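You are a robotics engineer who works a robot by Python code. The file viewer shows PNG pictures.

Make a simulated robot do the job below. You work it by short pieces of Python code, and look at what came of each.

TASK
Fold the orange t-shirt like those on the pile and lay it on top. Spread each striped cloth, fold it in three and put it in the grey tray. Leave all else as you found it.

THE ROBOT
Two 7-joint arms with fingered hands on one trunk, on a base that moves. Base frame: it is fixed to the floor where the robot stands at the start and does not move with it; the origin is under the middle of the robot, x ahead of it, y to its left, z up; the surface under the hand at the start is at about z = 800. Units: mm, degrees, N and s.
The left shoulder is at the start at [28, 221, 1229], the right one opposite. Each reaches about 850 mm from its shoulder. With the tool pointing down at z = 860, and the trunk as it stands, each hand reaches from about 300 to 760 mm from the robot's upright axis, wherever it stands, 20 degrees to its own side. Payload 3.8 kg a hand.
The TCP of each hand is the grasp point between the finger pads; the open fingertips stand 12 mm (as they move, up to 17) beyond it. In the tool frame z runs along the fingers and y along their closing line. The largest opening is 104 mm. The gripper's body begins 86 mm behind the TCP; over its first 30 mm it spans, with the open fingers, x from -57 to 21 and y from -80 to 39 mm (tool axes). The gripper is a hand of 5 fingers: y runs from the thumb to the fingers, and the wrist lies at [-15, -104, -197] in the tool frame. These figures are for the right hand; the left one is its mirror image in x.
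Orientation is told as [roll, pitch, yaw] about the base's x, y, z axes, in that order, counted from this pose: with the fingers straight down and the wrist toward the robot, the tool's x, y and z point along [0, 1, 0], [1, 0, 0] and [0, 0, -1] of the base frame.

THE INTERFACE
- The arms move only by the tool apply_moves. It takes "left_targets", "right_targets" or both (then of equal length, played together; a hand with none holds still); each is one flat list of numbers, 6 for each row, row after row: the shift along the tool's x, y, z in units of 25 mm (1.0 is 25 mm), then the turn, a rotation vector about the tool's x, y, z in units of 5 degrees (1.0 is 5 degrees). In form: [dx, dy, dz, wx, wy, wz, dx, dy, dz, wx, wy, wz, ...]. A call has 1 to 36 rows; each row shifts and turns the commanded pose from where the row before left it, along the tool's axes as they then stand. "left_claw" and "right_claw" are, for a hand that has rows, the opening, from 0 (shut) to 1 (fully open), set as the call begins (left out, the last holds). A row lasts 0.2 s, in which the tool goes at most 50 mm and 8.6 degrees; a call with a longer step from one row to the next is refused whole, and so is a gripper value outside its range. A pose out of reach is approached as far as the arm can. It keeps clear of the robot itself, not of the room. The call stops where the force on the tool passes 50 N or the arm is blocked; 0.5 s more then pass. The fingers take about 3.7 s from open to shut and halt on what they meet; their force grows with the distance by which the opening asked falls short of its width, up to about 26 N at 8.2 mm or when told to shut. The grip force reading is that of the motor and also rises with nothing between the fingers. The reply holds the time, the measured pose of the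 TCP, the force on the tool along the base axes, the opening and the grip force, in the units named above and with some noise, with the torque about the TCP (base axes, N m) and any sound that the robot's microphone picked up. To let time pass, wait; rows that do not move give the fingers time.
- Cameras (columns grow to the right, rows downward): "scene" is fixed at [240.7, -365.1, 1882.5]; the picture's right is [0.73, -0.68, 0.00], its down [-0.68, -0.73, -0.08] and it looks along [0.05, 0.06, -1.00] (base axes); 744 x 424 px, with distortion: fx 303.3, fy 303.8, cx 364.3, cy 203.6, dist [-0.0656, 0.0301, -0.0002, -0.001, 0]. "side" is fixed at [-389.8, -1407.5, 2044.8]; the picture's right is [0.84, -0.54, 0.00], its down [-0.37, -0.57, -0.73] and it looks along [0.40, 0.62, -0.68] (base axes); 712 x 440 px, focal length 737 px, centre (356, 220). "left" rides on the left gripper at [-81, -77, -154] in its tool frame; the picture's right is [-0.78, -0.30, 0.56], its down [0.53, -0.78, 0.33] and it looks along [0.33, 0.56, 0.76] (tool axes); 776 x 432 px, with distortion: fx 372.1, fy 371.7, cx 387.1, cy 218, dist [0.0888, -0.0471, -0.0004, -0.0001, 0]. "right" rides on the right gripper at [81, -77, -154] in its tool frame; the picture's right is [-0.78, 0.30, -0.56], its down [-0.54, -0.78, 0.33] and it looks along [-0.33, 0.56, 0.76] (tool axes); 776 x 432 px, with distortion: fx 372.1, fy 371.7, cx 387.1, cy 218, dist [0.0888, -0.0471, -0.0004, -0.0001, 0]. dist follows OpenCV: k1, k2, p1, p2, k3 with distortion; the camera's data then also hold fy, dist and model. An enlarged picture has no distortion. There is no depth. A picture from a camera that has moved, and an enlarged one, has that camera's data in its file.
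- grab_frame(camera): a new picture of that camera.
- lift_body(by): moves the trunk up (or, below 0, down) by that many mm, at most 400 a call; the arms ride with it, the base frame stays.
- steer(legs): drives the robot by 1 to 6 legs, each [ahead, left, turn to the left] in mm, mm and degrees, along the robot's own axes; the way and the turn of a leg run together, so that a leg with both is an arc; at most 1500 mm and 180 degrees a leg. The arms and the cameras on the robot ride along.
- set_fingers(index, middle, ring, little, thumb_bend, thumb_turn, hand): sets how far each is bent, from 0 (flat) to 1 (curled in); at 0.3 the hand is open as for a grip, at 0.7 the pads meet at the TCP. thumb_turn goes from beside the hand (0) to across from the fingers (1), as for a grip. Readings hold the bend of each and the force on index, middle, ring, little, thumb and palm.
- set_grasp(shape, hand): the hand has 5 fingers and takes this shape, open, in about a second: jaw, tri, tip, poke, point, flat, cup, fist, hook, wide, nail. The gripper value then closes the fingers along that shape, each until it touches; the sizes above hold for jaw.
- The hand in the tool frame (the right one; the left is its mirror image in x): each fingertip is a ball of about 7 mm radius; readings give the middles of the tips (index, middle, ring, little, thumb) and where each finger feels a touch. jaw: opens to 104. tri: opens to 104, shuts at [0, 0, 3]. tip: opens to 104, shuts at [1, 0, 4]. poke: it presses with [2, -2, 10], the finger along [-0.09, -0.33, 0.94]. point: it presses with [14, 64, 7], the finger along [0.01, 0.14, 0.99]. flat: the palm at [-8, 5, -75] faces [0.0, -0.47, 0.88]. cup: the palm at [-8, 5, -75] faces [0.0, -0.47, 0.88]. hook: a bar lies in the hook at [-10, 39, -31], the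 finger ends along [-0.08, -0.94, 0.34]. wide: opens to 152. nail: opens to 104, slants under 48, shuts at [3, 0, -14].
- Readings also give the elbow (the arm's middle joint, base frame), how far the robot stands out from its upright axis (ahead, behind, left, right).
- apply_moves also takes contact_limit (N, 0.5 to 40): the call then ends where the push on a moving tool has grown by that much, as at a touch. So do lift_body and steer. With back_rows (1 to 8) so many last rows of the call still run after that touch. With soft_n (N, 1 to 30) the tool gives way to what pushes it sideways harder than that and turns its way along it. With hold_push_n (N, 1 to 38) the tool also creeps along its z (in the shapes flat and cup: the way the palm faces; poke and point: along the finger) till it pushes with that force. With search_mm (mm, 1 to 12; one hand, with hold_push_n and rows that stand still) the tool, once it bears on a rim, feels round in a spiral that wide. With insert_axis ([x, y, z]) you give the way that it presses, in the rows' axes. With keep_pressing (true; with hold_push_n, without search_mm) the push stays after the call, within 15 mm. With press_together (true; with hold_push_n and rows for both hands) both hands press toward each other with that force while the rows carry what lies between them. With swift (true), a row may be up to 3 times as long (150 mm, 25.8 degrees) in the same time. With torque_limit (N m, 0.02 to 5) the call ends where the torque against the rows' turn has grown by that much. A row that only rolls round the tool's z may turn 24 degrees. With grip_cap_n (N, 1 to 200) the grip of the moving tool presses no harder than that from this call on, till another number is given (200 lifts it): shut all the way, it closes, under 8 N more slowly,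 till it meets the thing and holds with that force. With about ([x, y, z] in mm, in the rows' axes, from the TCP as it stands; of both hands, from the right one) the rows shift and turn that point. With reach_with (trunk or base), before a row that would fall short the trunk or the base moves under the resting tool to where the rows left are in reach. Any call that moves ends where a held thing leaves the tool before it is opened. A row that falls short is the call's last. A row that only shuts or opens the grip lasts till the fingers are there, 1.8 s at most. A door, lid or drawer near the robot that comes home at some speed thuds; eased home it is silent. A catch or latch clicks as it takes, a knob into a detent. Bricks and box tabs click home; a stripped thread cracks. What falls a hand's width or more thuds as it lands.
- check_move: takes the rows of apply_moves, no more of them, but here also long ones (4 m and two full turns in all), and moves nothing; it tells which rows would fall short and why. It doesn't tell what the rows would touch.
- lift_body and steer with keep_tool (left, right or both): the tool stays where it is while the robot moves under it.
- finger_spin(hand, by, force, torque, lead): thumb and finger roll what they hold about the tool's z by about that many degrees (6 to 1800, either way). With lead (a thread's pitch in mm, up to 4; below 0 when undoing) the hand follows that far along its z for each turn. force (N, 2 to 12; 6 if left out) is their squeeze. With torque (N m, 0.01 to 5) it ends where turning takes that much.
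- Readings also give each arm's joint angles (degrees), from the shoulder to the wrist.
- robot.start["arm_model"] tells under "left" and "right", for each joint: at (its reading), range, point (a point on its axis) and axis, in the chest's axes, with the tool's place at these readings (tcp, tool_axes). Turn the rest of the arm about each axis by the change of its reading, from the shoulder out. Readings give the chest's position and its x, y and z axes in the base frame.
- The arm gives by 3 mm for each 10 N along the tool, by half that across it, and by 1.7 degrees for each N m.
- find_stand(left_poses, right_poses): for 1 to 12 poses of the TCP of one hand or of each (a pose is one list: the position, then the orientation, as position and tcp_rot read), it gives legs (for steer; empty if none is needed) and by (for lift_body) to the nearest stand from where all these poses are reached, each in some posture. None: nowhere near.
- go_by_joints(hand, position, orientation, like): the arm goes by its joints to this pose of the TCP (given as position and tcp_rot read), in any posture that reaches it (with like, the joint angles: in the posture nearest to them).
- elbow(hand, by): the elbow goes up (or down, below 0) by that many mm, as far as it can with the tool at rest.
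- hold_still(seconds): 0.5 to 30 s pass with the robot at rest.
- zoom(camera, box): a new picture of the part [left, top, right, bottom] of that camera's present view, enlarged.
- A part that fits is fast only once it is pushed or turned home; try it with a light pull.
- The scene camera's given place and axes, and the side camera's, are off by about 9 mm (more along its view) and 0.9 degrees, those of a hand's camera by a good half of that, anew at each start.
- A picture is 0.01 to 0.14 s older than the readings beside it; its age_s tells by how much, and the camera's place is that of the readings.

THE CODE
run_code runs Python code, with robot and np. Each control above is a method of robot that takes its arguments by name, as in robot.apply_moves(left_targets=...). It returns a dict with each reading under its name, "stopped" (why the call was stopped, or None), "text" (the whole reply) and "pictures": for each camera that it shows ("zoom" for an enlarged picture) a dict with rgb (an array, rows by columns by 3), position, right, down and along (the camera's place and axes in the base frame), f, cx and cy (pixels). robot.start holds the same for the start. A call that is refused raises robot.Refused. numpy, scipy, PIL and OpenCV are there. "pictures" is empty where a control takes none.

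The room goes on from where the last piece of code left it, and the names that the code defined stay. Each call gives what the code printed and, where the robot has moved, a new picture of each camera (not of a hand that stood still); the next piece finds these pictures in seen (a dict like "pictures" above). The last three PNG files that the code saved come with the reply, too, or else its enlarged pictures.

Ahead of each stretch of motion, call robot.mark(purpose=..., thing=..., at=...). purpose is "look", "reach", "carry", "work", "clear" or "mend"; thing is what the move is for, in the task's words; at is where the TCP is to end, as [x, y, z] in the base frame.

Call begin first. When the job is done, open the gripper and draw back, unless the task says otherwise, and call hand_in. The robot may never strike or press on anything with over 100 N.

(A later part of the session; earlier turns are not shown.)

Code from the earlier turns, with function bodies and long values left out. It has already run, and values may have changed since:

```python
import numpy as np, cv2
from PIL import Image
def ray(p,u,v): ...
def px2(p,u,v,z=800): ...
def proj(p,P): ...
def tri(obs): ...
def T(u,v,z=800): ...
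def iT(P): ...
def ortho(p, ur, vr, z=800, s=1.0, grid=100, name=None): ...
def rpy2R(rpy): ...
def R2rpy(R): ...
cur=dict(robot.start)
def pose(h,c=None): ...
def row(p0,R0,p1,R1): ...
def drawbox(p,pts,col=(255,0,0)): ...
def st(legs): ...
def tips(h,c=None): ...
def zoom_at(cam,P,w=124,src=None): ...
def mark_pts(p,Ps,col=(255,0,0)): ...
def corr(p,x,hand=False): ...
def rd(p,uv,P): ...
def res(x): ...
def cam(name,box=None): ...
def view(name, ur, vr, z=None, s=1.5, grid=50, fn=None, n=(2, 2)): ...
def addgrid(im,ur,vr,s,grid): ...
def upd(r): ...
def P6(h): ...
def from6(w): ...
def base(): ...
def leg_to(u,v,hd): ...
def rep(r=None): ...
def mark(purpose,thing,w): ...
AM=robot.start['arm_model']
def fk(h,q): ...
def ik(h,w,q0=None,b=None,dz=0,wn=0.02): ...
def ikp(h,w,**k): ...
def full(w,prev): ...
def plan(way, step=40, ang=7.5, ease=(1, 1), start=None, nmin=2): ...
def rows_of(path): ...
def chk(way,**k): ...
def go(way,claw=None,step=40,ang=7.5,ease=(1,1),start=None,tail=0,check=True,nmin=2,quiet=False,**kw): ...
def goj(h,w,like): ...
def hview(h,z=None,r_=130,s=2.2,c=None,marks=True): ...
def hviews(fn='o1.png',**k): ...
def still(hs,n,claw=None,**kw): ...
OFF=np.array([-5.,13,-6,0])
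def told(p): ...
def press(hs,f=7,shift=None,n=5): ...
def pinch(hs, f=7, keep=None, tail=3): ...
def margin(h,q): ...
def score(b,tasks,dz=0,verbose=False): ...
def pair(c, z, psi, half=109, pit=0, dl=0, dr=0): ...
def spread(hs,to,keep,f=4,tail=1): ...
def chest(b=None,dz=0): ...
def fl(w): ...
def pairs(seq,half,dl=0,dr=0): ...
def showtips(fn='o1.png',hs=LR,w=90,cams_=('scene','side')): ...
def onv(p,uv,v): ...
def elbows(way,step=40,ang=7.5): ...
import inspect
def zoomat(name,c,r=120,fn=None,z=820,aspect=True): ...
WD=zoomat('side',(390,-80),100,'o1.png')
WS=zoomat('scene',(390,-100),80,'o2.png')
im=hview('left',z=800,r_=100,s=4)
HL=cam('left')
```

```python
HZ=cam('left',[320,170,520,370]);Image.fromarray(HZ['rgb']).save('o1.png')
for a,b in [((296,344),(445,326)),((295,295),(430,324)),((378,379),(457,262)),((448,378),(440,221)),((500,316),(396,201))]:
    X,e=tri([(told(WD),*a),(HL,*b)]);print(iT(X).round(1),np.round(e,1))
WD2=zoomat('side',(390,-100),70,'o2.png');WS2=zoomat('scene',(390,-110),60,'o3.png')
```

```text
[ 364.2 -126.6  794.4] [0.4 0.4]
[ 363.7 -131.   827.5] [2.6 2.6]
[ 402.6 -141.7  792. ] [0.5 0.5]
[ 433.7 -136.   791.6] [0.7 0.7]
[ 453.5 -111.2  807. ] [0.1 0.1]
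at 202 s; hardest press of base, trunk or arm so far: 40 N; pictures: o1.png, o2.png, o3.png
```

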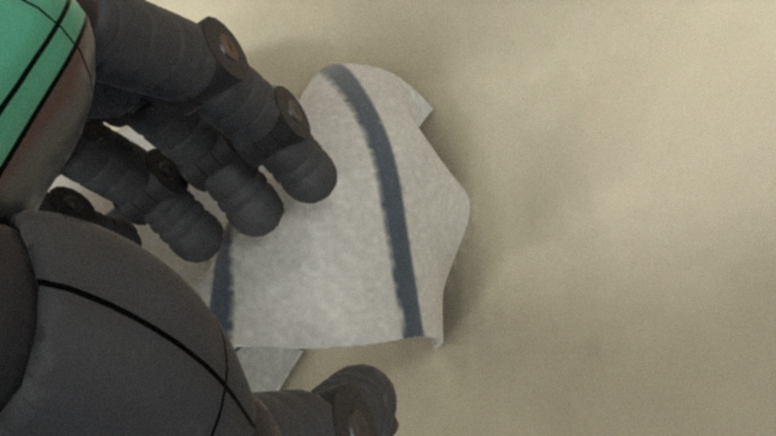

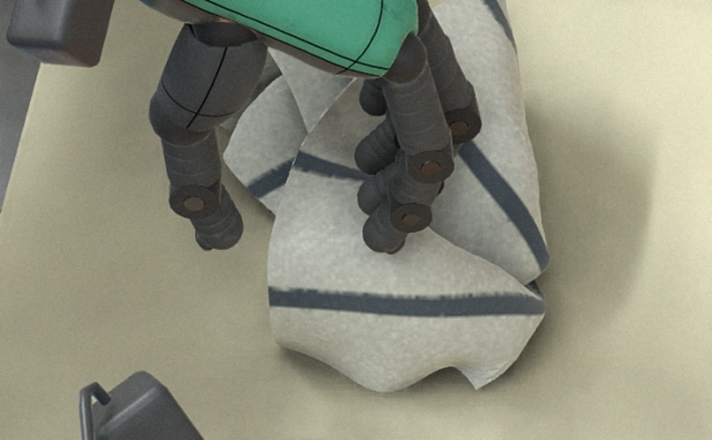

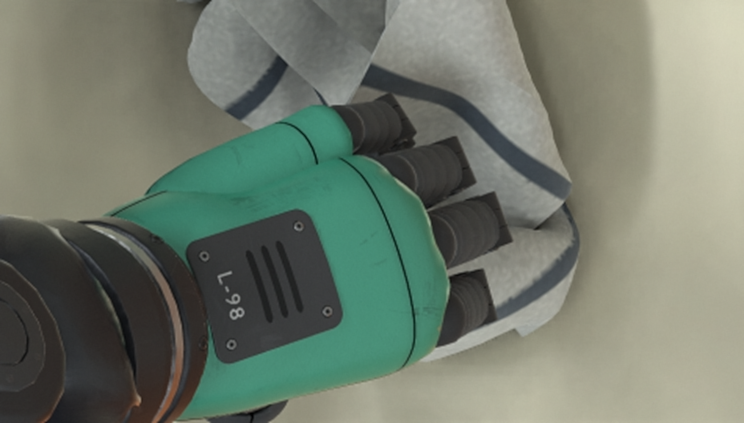

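```python
mark('reach','grey striped cloth',(368,-120,807))
r=go({'left':[(368,-150,840,0,1,15),(368,-121,812,0,0,15)]},step=20,contact_limit=10)
r=press(['left'],7);rep(r)
im=hview('left',z=800,r_=100,s=4);Image.fromarray(im).save('o1.png')
WD2=zoomat('side',(380,-110),70,'o2.png')
```

```text
rows 6 ['every row is in reach']
stopped: None | t 205.4 []
left [367.8, -121.1, 812.3, 0.0, 0.5, 14.9] F [0.2, -0.3, -0.3] w 39.6 g 0.2 ff [0.0, 0.1, 0.0, 0.0, 0.2, 0.1] q [35, 58, -60, 133, 15, -86, 83] el [115.0, 160.0, 1023.0]
right [485.1, -540.4, 938.8, 0.3, -0.1, 4.4] F [0.3, 0.1, 0.1] w 57.4 g 0.1 ff [0.0, 0.1, 0.1, 0.1, 0.0, 0.0] q [42, 59, -34, 118, 48, -77, 37] el [128.0, -757.0, 1052.0]
base [-27.4, -291.4, -0.5] chest [-24.0, -294.0, 1177.0] tilt 6.6
stopped: None | t 206.6 []
left [369.0, -121.5, 809.4, -0.2, -0.2, 14.9] F [0.0, 1.0, 7.5] w 38.6 g 0.0 ff [0.1, 0.0, 0.1, 0.0, 0.0, 0.0] q [34, 58, -61, 133, 14, -85, 83] el [114.0, 159.0, 1022.0]
right [484.5, -540.7, 938.9, 0.3, -0.1, 4.4] F [0.0, 0.1, -0.1] w 57.4 g 0.0 ff [0.1, 0.1, 0.0, 0.0, 0.1, 0.0] q [42, 59, -34, 118, 48, -77, 37] el [128.0, -757.0, 1052.0]
base [-27.4, -291.4, -0.5] chest [-25.0, -294.0, 1177.0] tilt 6.5
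at 207 s; hardest press of base, trunk or arm so far: 40 N; pictures: scene, left, side, o1.png, o2.png
```

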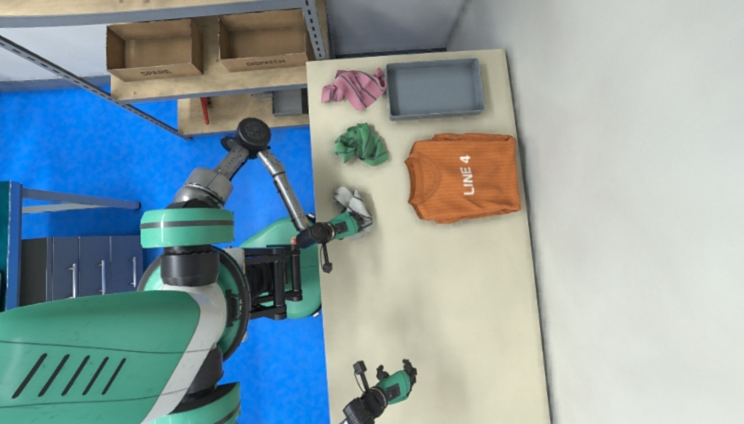

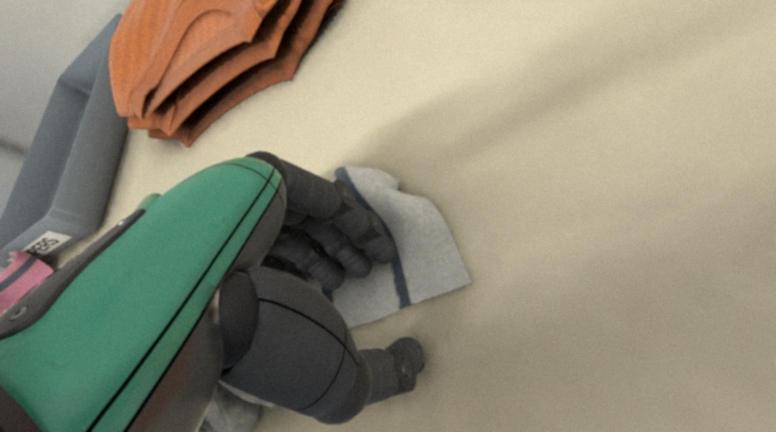

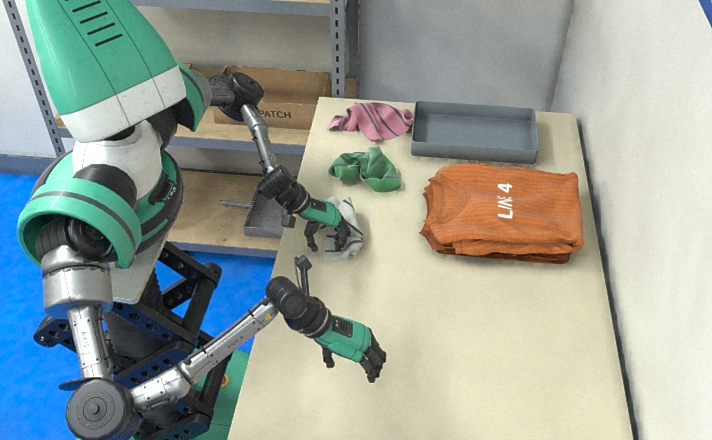

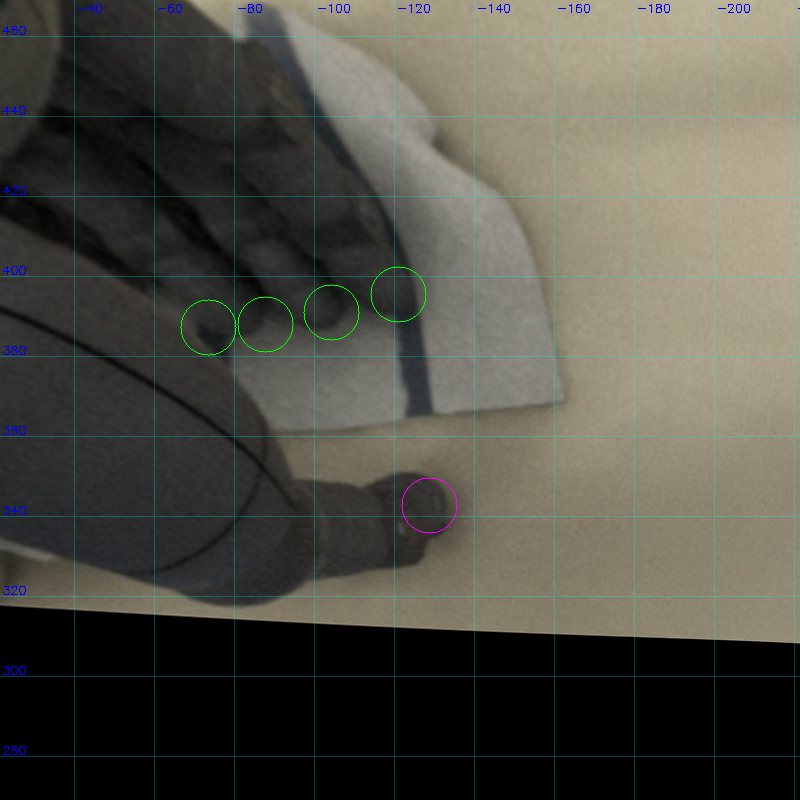

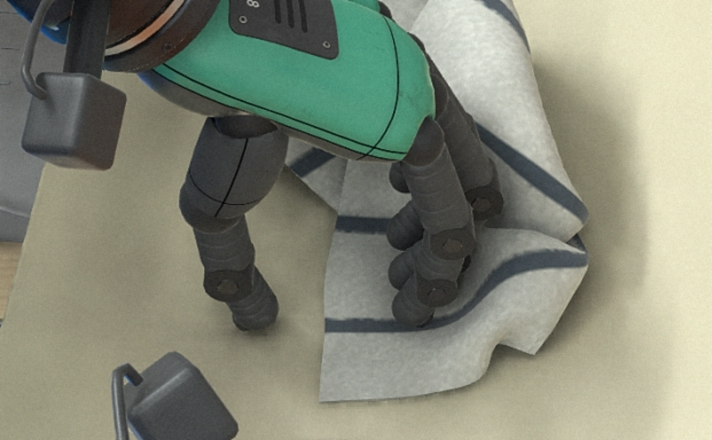

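```python
mark('reach','grey striped cloth',(372,-149,808))
r=go({'left':[(370,-134,819,0,0,15),(372,-149,812,0,0,15)]},step=15,check=False,quiet=True)
r=press(['left'],7)
im=hview('left',z=800,r_=100,s=4);Image.fromarray(im).save('o1.png');rep(r)
```

```text
stopped: None | t 209.4 []
left [372.6, -148.2, 809.7, 0.0, 0.0, 15.1] F [1.1, 0.9, 6.1] w 39.6 g 0.0 ff [0.0, 0.0, 0.1, 0.0, 0.0, 0.0] q [36, 51, -62, 131, 12, -90, 83] el [130.0, 138.0, 1002.0]
right [484.8, -540.6, 938.9, 0.3, -0.1, 4.4] F [0.2, 0.2, 0.0] w 57.4 g 0.0 ff [0.0, 0.0, 0.0, 0.0, 0.0, 0.1] q [42, 59, -34, 118, 48, -77, 37] el [128.0, -757.0, 1052.0]
base [-27.4, -291.4, -0.5] chest [-25.0, -294.0, 1176.0] tilt 6.5
at 209 s; hardest press of base, trunk or arm so far: 40 N; pictures: scene, left, side, o1.png
```

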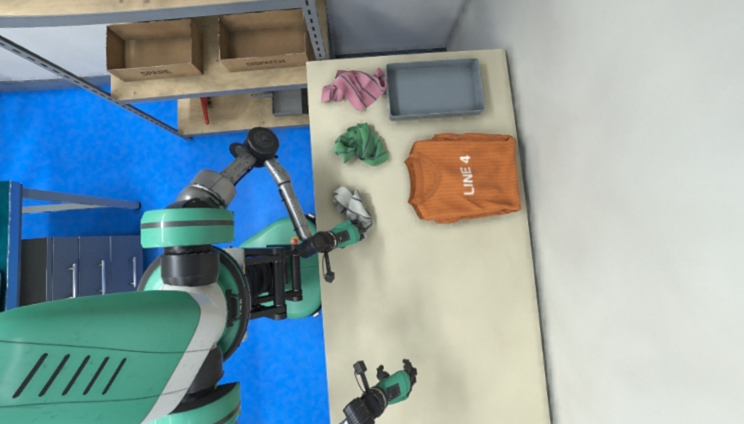

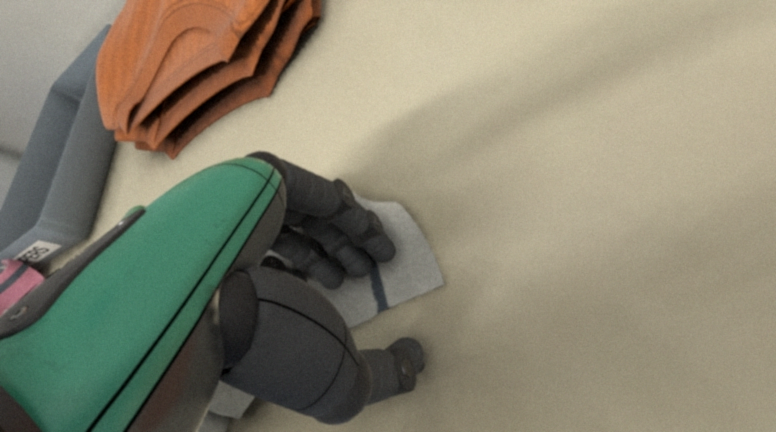

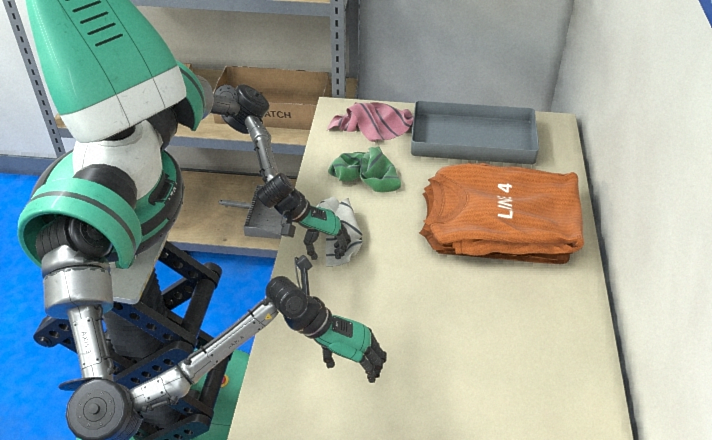

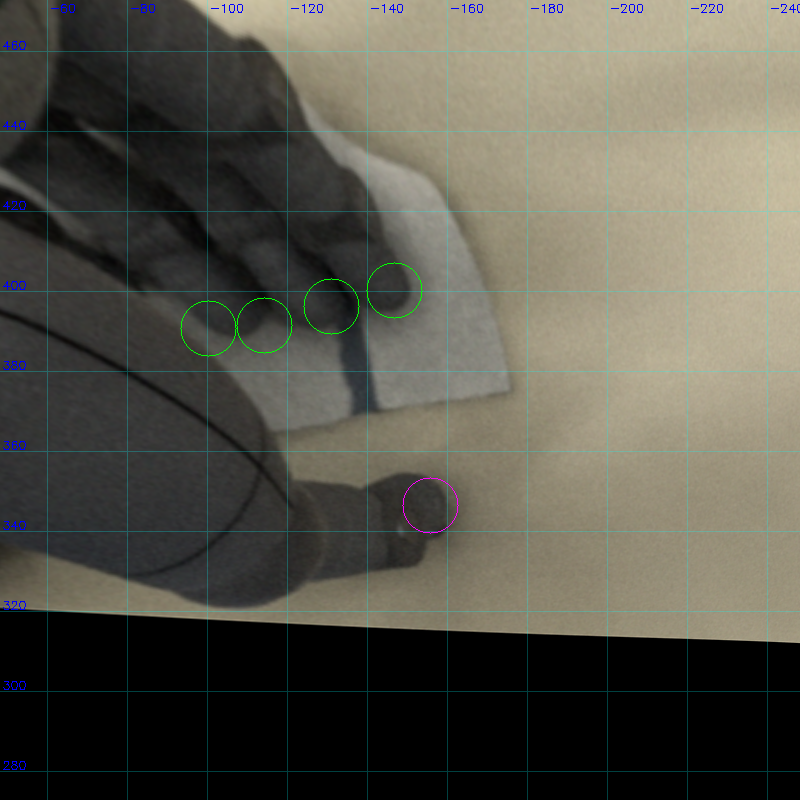

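```python
print(P6('left'),cur['left_grip_width'])
mark('work','grey striped cloth',(372,-149,808))
r=pinch(['left'],7);rep(r)
Image.fromarray(cam('left',[300,170,520,390])['rgb']).save('o1.png')
```

```text
[ 372.64695596 -148.18939305  809.7           0.            0.
   15.14447413] 39.6
stopped: None | t 213.8 []
left [371.9, -149.5, 808.9, 0.0, 0.3, 15.0] F [0.6, -1.3, 7.4] w 0.0 g 26.5 ff [0.1, 0.0, 0.1, 0.0, 0.1, 0.0] q [36, 51, -62, 131, 12, -90, 82] el [129.0, 137.0, 1001.0]
right [484.6, -540.8, 939.1, 0.3, -0.1, 4.4] F [-0.1, -0.1, 0.1] w 57.4 g 0.1 ff [0.1, 0.0, 0.0, 0.0, 0.0, 0.0] q [42, 59, -34, 118, 48, -77, 37] el [128.0, -757.0, 1052.0]
base [-27.4, -291.4, -0.5] chest [-25.0, -294.0, 1177.0] tilt 6.5
at 214 s; hardest press of base, trunk or arm so far: 40 N; pictures: scene, left, side, o1.png
```

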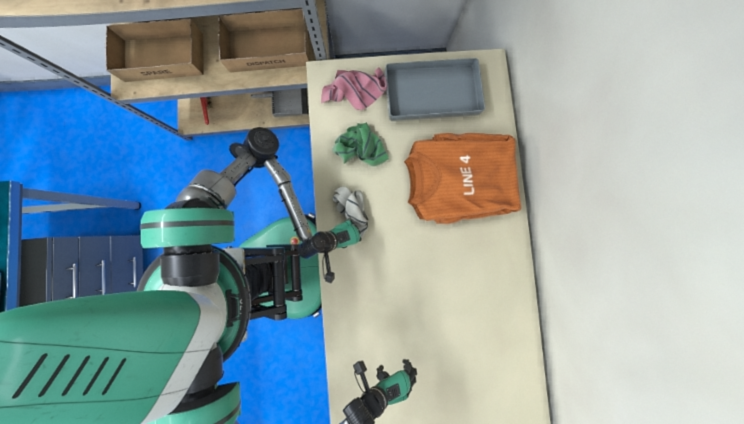

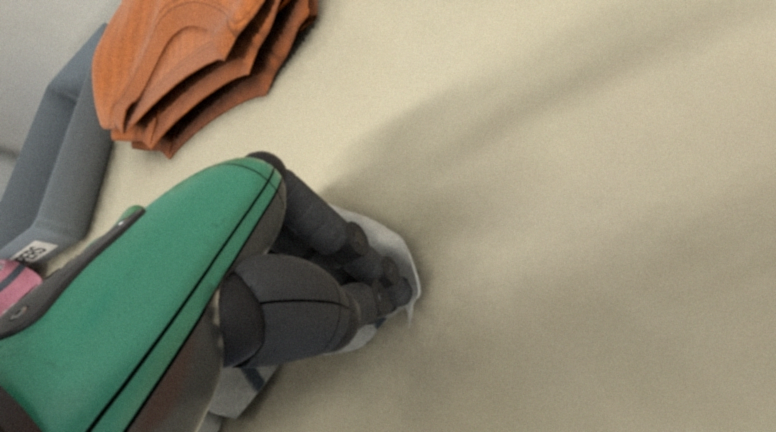

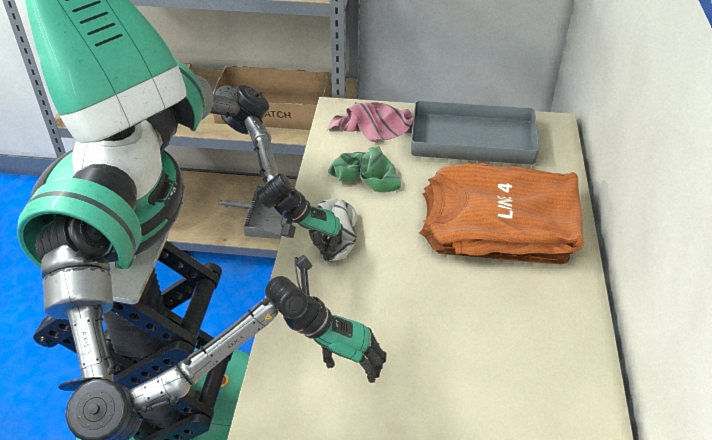

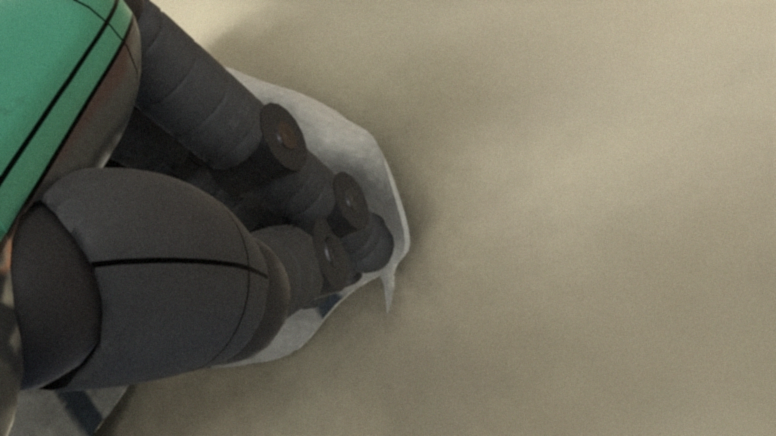

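```python
mark('work','grey striped cloth',(560,-290,1240))
r=go({'left':[(385,-158,880,0,0,12),(460,-215,1060,0,-20,-5),(560,-290,1240,0,-50,-30)]})
def zoom3(name,c,r=(150,150,250),fn=None):
    b=cam(name);H,W=b['rgb'].shape[:2]
    pts=np.array([T(c[0]+a*r[0],c[1]+d*r[1],c[2]+e*r[2]) for a in(-1,1) for d in(-1,1) for e in (-1,1)])
    q=proj(b,pts);l,t=np.maximum(np.nanmin(q,0),0);r_,b_=np.minimum(np.nanmax(q,0),[W,H])
    p=cam(name,[l,t,r_,b_])
    if fn: Image.fromarray(p['rgb']).save(fn)
    return p
WD=zoom3('side',(560,-290,1020),(100,100,230),'o1.png');WS=zoom3('scene',(560,-290,1020),(100,100,200),'o2.png');HR=cam('right');Image.fromarray(HR['rgb']).save('o3.png')
```

```text
rows 15 ['every row is in reach']
stopped: None | t 217.3 []
left [561.3, -288.4, 1236.2, -0.3, -49.8, -29.7] F [-0.1, 1.1, 0.4] w 0.0 g 3.1 ff [0.0, 0.0, 0.0, 0.1, 0.0, 0.0] q [73, 34, -43, 114, 31, -55, 39] el [259.0, 70.0, 1088.0]
right [485.2, -540.6, 938.8, 0.3, -0.1, 4.4] F [0.2, 0.0, 0.1] w 57.4 g 0.1 ff [0.0, 0.1, 0.0, 0.0, 0.0, 0.1] q [42, 59, -34, 118, 48, -77, 37] el [128.0, -757.0, 1052.0]
base [-27.4, -291.4, -0.5] chest [-24.0, -294.0, 1176.0] tilt 6.6
at 217 s; hardest press of base, trunk or arm so far: 40 N; pictures: scene, left, side, o1.png, o2.png, o3.png
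```

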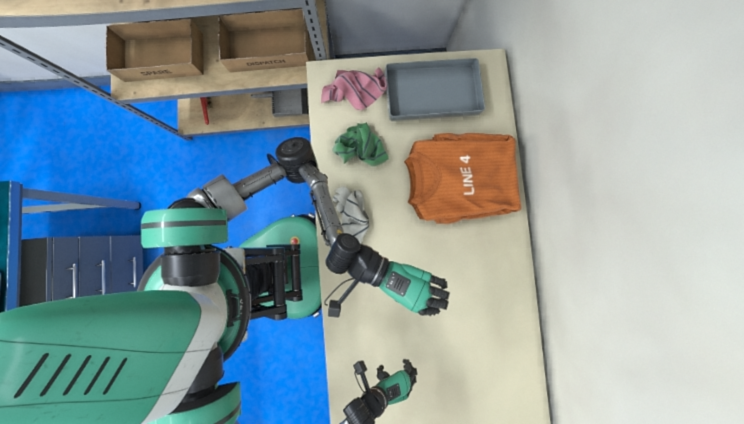

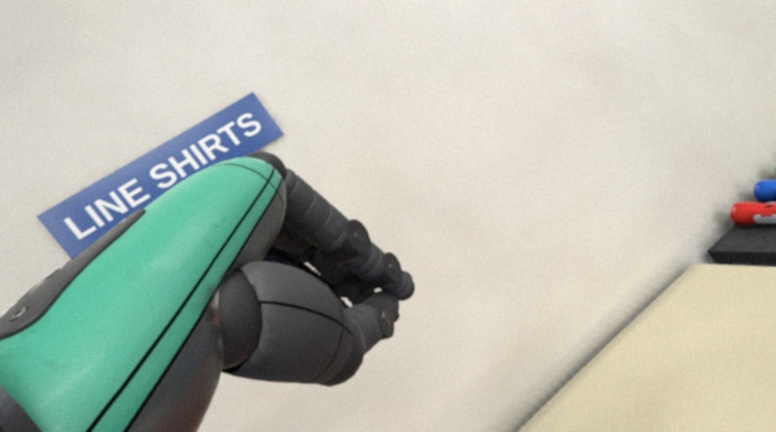

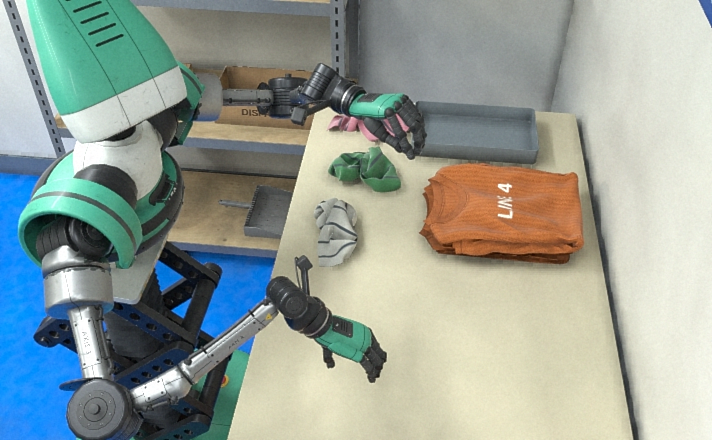

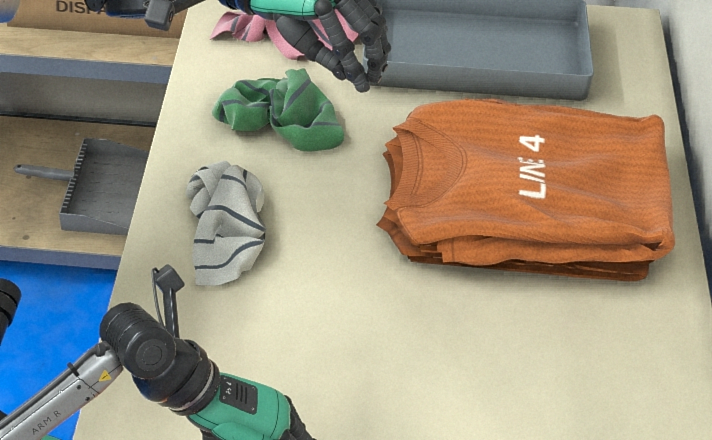

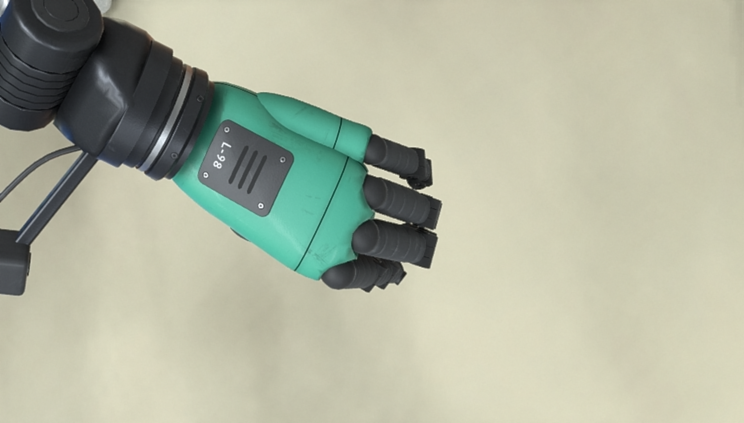

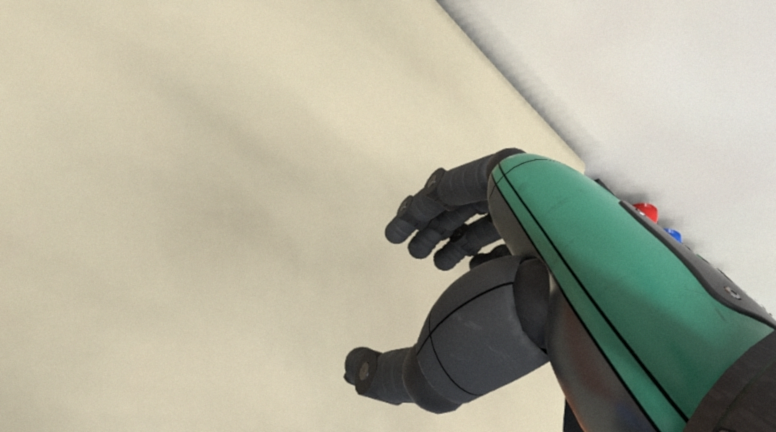

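```python
WD=zoomat('side',(380,-90),90,'o1.png');WS=zoomat('scene',(380,-90),90,'o2.png')
view('scene',(270,510),(-220,60),z=815,s=3,fn='o3.png',n=(1,1),grid=20);
```

```text
at 217 s; hardest press of base, trunk or arm so far: 40 N; pictures: o1.png, o2.png, o3.png
```

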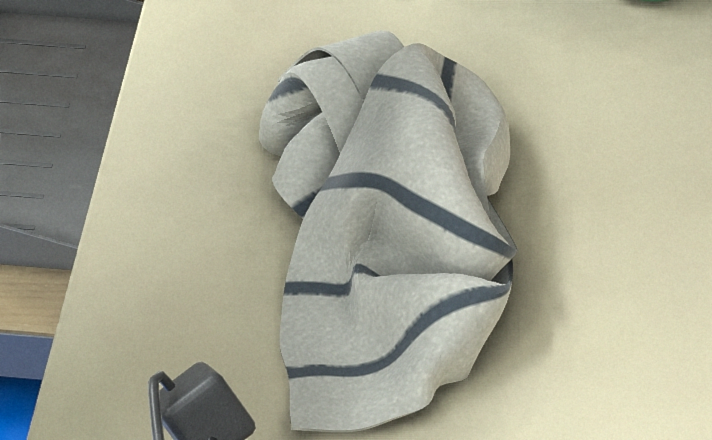

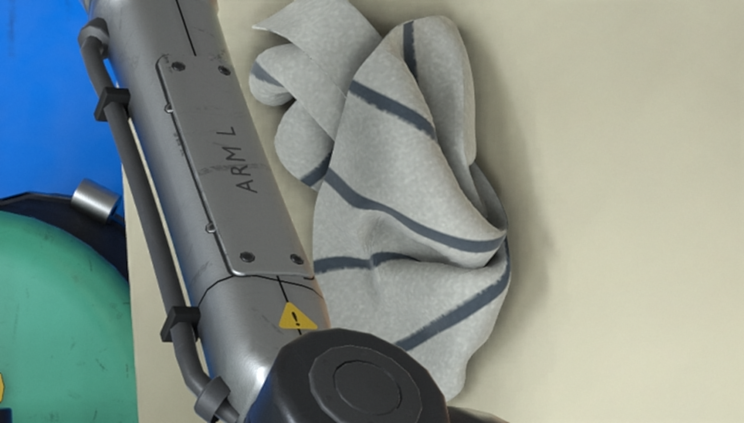

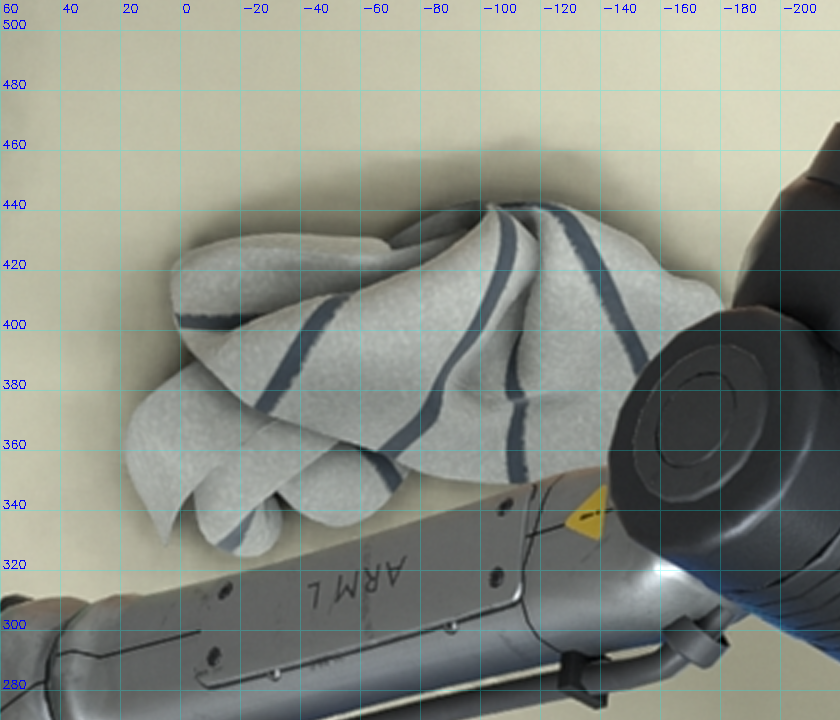

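```python
c=iT(px2(told(WD),291,431,799));print(c,iT(px2(told(WD),289,372,799)),iT(px2(told(WD),365,429,799)))
tg=(c[0]+35,c[1]+21,808)
mark('mend','grey striped cloth',tg)
r=go({'left':[(470,-215,1020,0,-20,-5),(tg[0]+3,tg[1],880,0,0,15),(tg[0],tg[1],845,0,0,18)]},claw={'left':0.36})
im=hview('left',z=799,r_=100,s=4);Image.fromarray(im).save('o1.png')
WD=zoomat('side',(380,-150),70,'o2.png');HL=cam('left')
```

```text
[ 362.4083556  -181.97619184  799.        ] [ 356.63005465 -149.7227771   799.        ] [ 391.64214101 -177.56671757  799.        ]
rows 14 ['every row is in reach']
stopped: None | t 220.5 []
left [398.0, -160.4, 844.2, 0.0, 0.1, 17.7] F [0.2, -0.2, -0.2] w 35.0 g 0.1 ff [0.1, 0.1, 0.1, 0.0, 0.1, 0.1] q [39, 45, -58, 129, 15, -97, 80] el [153.0, 115.0, 992.0]
right [485.1, -540.5, 938.9, 0.3, -0.1, 4.4] F [0.0, -0.1, -0.2] w 57.4 g 0.0 ff [0.0, 0.0, 0.0, 0.1, 0.0, 0.0] q [42, 59, -34, 118, 48, -77, 37] el [128.0, -757.0, 1052.0]
base [-27.4, -291.4, -0.5] chest [-24.0, -294.0, 1176.0] tilt 6.6
at 221 s; hardest press of base, trunk or arm so far: 40 N; pictures: scene, left, side, o1.png, o2.png
```

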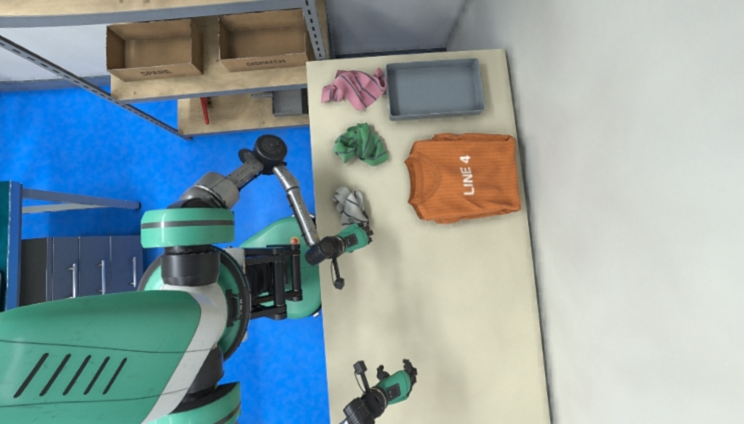

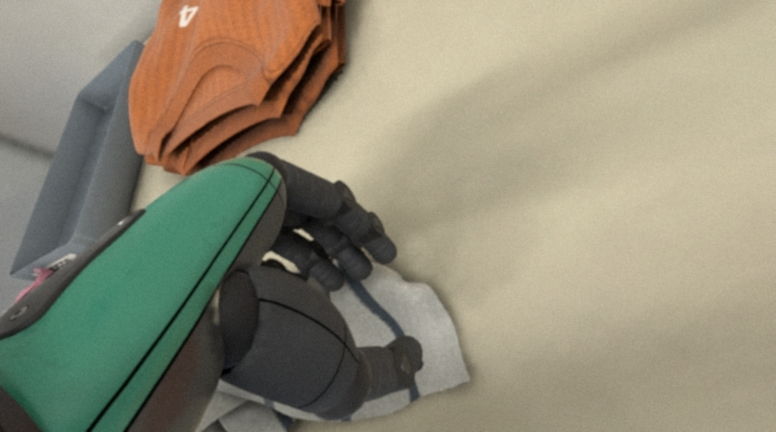

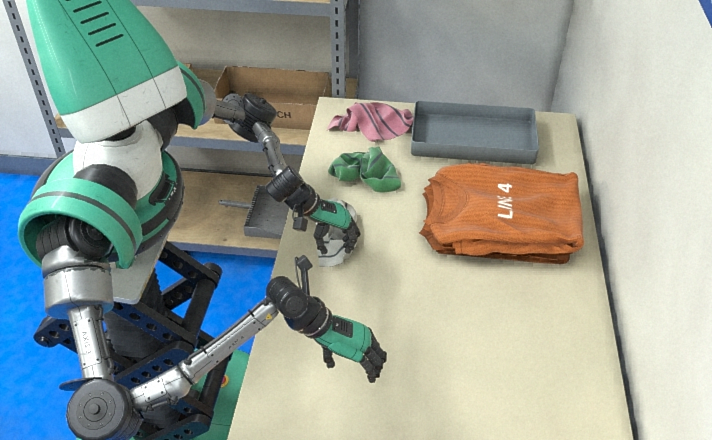

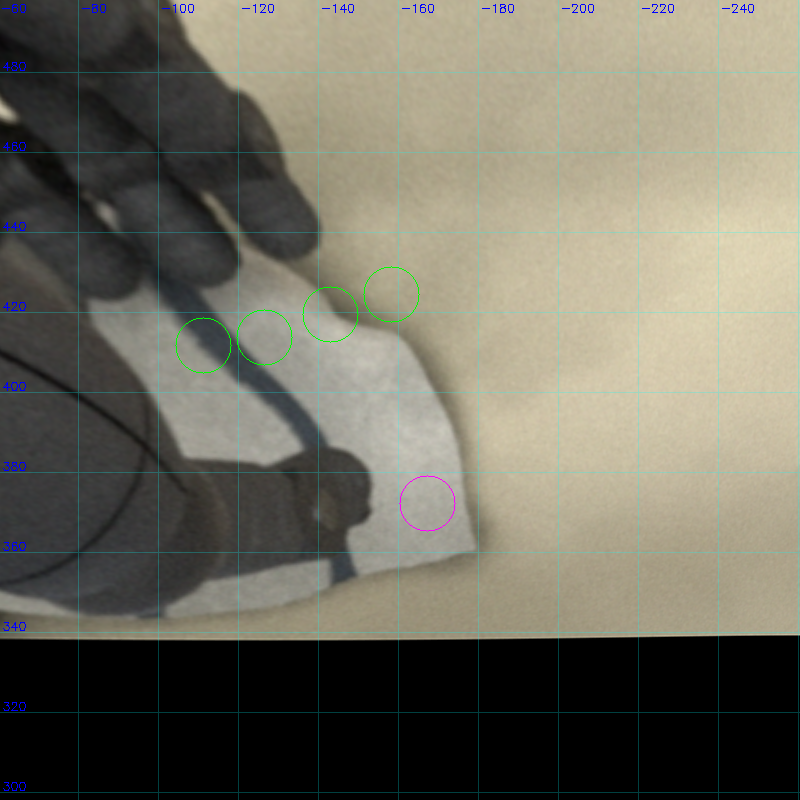

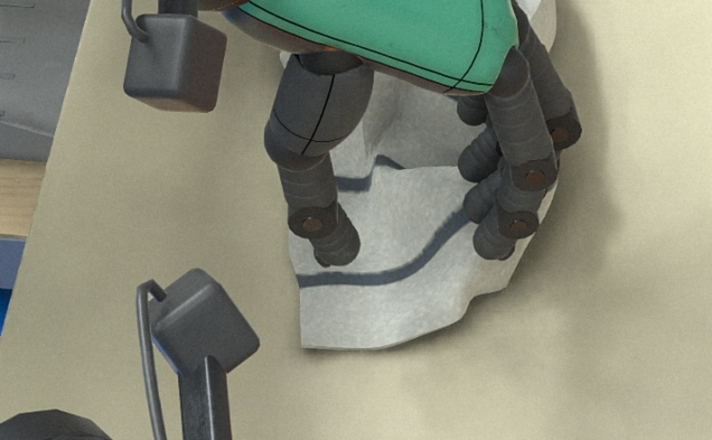

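```python
mark('mend','grey striped cloth',(386,-153,808))
r=go({'left':[(386,-153,813,0,0,28)]},step=20,ang=5,quiet=True)
r=press(['left'],8);print(P6('left').round(1),cur['left_contact_force'])
Image.fromarray(hview('left',z=799,r_=100,s=4)).save('o1.png')
r=pinch(['left'],8)
Image.fromarray(cam('left',[300,170,520,390])['rgb']).save('o2.png')
mark('work','grey striped cloth',(392,-160,880))
r=go({'left':[(392,-160,880,0,0,22)]},check=False,step=30)
WD=zoomat('side',(380,-130),90,'o3.png',z=840)
```

```text
rows 4 ['every row is in reach']
[ 3.862e+02 -1.532e+02  8.092e+02 -1.000e-01 -4.000e-01  2.830e+01] [-0.1, 0.5, 6.5]
stopped: None | t 229.1 []
left [391.9, -159.2, 876.1, 0.1, 0.1, 21.9] F [0.1, -0.2, -0.6] w 0.0 g 3.2 ff [0.0, 0.0, 0.1, 0.1, 0.1, 0.0] q [40, 43, -54, 132, 16, -106, 81] el [160.0, 106.0, 989.0]
right [485.2, -540.4, 938.8, 0.3, -0.1, 4.4] F [-0.1, 0.0, 0.1] w 57.4 g 0.1 ff [0.0, 0.0, 0.0, 0.0, 0.1, 0.0] q [42, 59, -34, 118, 48, -77, 37] el [128.0, -757.0, 1052.0]
base [-27.4, -291.4, -0.5] chest [-24.0, -294.0, 1176.0] tilt 6.6
at 229 s; hardest press of base, trunk or arm so far: 40 N; pictures: scene, left, side, o1.png, o2.png, o3.png
```

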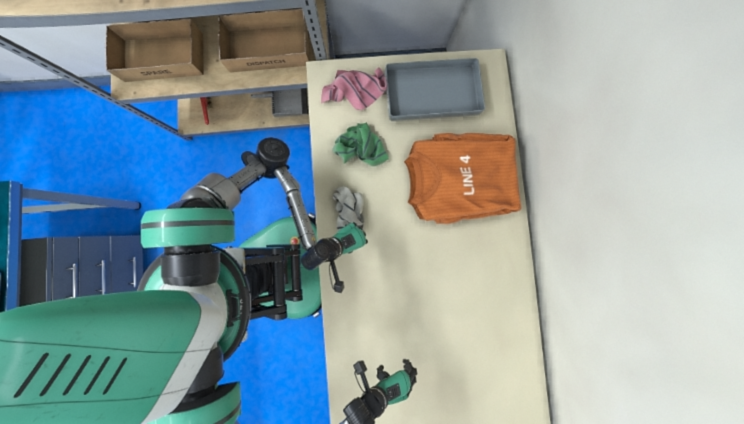

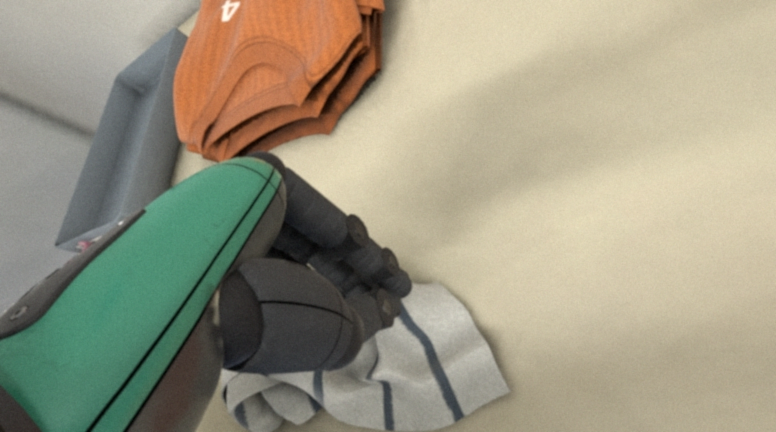

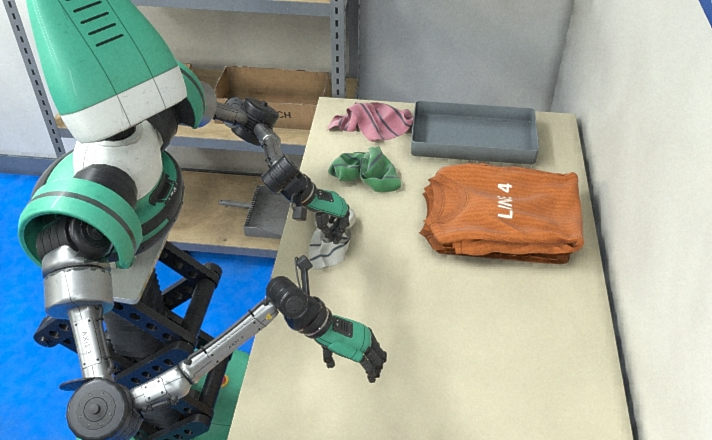

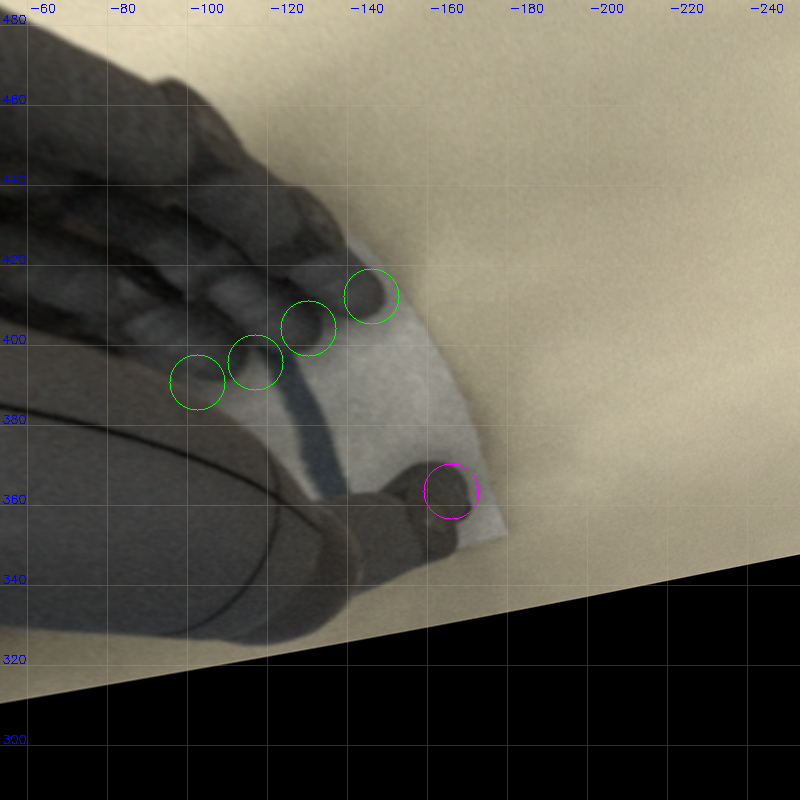

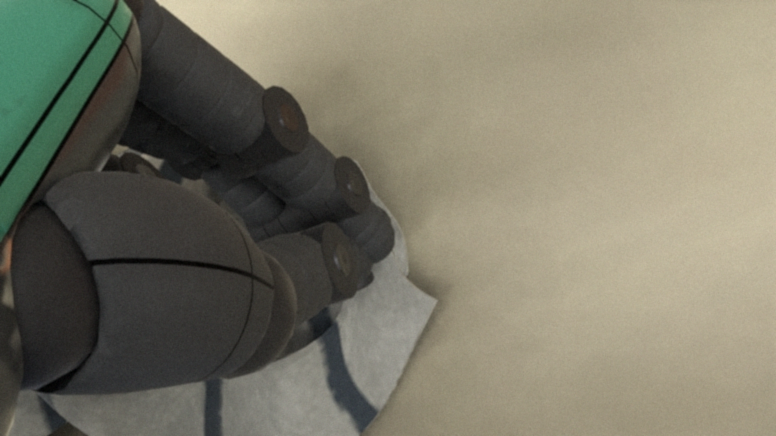

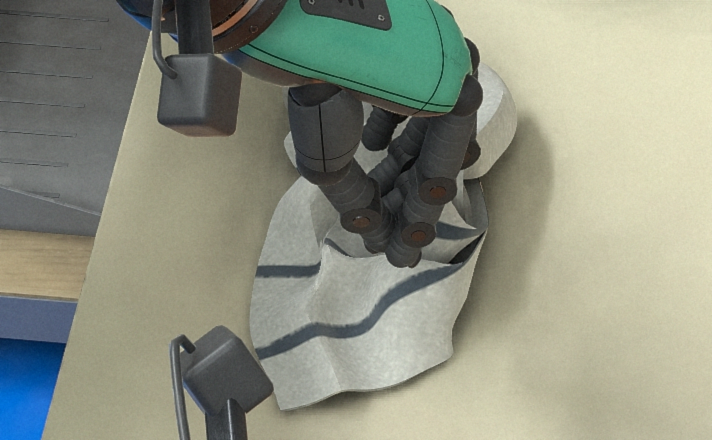

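```python
print(r['text'])
print([k for k in cur])
for h in ('left','right'):
    p,R=pose(h);print(h,cur[h+'_grip_width'],(np.array(tips(h))-p)@R)
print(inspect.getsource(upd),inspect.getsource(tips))
```

```text
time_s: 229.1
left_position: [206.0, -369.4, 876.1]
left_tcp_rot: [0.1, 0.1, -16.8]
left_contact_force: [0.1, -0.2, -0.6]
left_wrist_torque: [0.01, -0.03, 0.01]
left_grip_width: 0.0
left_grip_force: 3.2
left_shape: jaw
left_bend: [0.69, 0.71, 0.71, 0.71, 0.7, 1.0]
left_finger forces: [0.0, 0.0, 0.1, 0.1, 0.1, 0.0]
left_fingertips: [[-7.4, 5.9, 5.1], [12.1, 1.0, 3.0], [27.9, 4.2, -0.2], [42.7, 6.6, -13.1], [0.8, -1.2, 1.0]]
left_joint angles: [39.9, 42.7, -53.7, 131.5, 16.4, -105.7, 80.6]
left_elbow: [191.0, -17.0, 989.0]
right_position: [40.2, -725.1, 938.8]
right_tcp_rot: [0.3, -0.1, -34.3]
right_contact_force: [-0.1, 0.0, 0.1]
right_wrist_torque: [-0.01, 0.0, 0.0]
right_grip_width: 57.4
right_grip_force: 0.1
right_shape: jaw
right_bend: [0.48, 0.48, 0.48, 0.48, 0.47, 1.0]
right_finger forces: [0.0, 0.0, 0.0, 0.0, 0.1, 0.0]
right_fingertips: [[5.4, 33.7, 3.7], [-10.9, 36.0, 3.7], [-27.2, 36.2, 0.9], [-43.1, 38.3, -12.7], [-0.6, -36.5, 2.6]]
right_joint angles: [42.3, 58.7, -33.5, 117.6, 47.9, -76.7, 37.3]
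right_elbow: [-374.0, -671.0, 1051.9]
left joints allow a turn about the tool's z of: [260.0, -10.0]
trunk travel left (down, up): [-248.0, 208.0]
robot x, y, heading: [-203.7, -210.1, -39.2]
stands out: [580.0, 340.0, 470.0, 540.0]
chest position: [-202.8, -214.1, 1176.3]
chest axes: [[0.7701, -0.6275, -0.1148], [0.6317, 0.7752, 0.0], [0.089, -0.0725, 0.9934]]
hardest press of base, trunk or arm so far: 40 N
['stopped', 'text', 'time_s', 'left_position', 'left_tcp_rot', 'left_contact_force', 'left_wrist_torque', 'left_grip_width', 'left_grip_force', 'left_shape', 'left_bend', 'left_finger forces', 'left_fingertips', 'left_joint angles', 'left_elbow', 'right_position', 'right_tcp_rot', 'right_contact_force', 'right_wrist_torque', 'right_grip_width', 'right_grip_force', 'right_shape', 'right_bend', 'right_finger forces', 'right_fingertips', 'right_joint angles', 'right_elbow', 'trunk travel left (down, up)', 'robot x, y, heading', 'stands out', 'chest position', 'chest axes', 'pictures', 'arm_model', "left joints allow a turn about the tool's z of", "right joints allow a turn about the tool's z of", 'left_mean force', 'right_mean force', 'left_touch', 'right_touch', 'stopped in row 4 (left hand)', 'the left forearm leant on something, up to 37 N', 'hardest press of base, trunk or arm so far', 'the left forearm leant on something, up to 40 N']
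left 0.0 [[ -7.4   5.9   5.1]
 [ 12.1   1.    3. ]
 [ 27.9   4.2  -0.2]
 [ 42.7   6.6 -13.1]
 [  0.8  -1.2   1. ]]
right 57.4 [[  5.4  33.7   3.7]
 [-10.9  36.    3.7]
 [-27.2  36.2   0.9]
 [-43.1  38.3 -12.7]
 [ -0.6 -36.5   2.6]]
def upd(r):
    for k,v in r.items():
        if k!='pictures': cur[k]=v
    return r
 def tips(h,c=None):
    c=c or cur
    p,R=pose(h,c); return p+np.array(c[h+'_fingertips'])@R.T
at 229 s; hardest press of base, trunk or arm so far: 40 N; pictures: none, as the robot has not moved
```

```python
HL=cam('left');Image.fromarray(hview('left',z=799,r_=100,s=4,c=(370,-140))).save('o1.png')
for a,b in [((279,410),(508,392)),((452,357),(440,283)),((259,356),(458,420))]:
    X,e=tri([(told(WD),*a),(HL,*b)]);print(iT(X).round(1),np.round(e,1))
def cop(h):
    p,R=pose(h);F=R.T@np.array(cur[h+'_contact_force']);M=R.T@np.array(cur[h+'_wrist_torque'])*1000
    # contact at tool z=+11
    if abs(F[2])<2: return None
    return np.round([(11*F[0]-M[1])/F[2],(M[0]+11*F[1])/F[2],F[2]],1)
print(cur['left_wrist_torque'])
```

```text
[ 350.6 -187.8  793.5] [0.3 0.3]
[ 417.5 -147.9  791.4] [0. 0.]
[ 335.2 -153.3  787.8] [1.4 1.4]
[0.01, -0.03, 0.01]
at 230 s; hardest press of base, trunk or arm so far: 40 N; pictures: o1.png
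```

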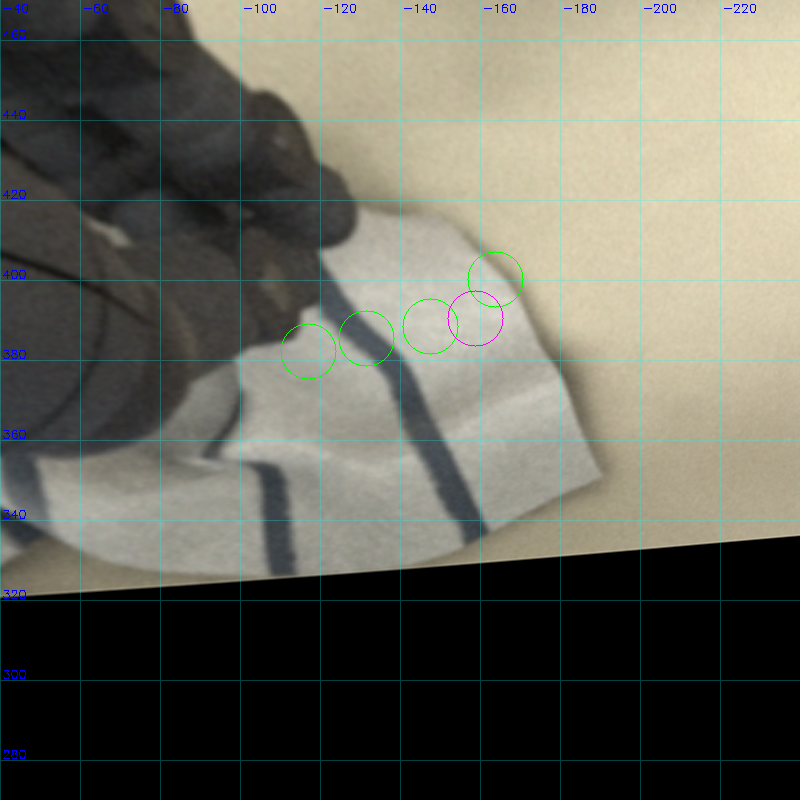

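```python
mark('mend','grey striped cloth',(378,-154,808))
r=go({'left':[(382,-156,840,0,-1,26),(378,-154,815,0,-2,28)]},step=9,claw={'left':0.42},quiet=True,tail=1)
M0=np.array(cur['left_wrist_torque']);F0=np.array(cur['left_contact_force']);print(cur['left_grip_width'],cur['left_fingertips'],M0,F0)
r=press(['left'],8);print(P6('left').round(1),cur['left_contact_force'],cur['left_wrist_torque'],cop('left'),cur['left_fingertips'],cur['left_touch'] if 'left_touch' in r else None)
print(np.array([iT(t) for t in tips('left')]).round(1))
Image.fromarray(hview('left',z=799,r_=100,s=4)).save('o1.png')
WD=zoomat('side',(378,-154),50,'o2.png',z=815)
```

```text
rows 9 ['every row is in reach']
43.2 [[-6.4, 28.4, 3.8], [12.2, 28.7, 3.9], [27.5, 28.5, -0.1], [42.4, 31.2, -11.8], [-0.4, -30.4, 2.1]] [-0.01 -0.01 -0.01] [ 0.  -0.1  0.6]
[ 378.5 -154.3  810.2   -0.    -1.6   28. ] [-0.4, -0.2, 8.4] [0.06, 0.29, 0.01] [  1.  -35.1  -8.4] [[-6.4, 28.4, 3.8], [12.2, 28.7, 3.9], [27.5, 28.5, -0.1], [42.4, 31.2, -11.8], [-0.4, -30.4, 2.1]] None
[[ 406.6 -146.6  807.2]
 [ 398.1 -130.   807.1]
 [ 390.7 -116.6  811.1]
 [ 385.8 -102.4  822.9]
 [ 351.9 -168.9  807.3]]
at 233 s; hardest press of base, trunk or arm so far: 40 N; pictures: scene, left, side, o1.png, o2.png
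```

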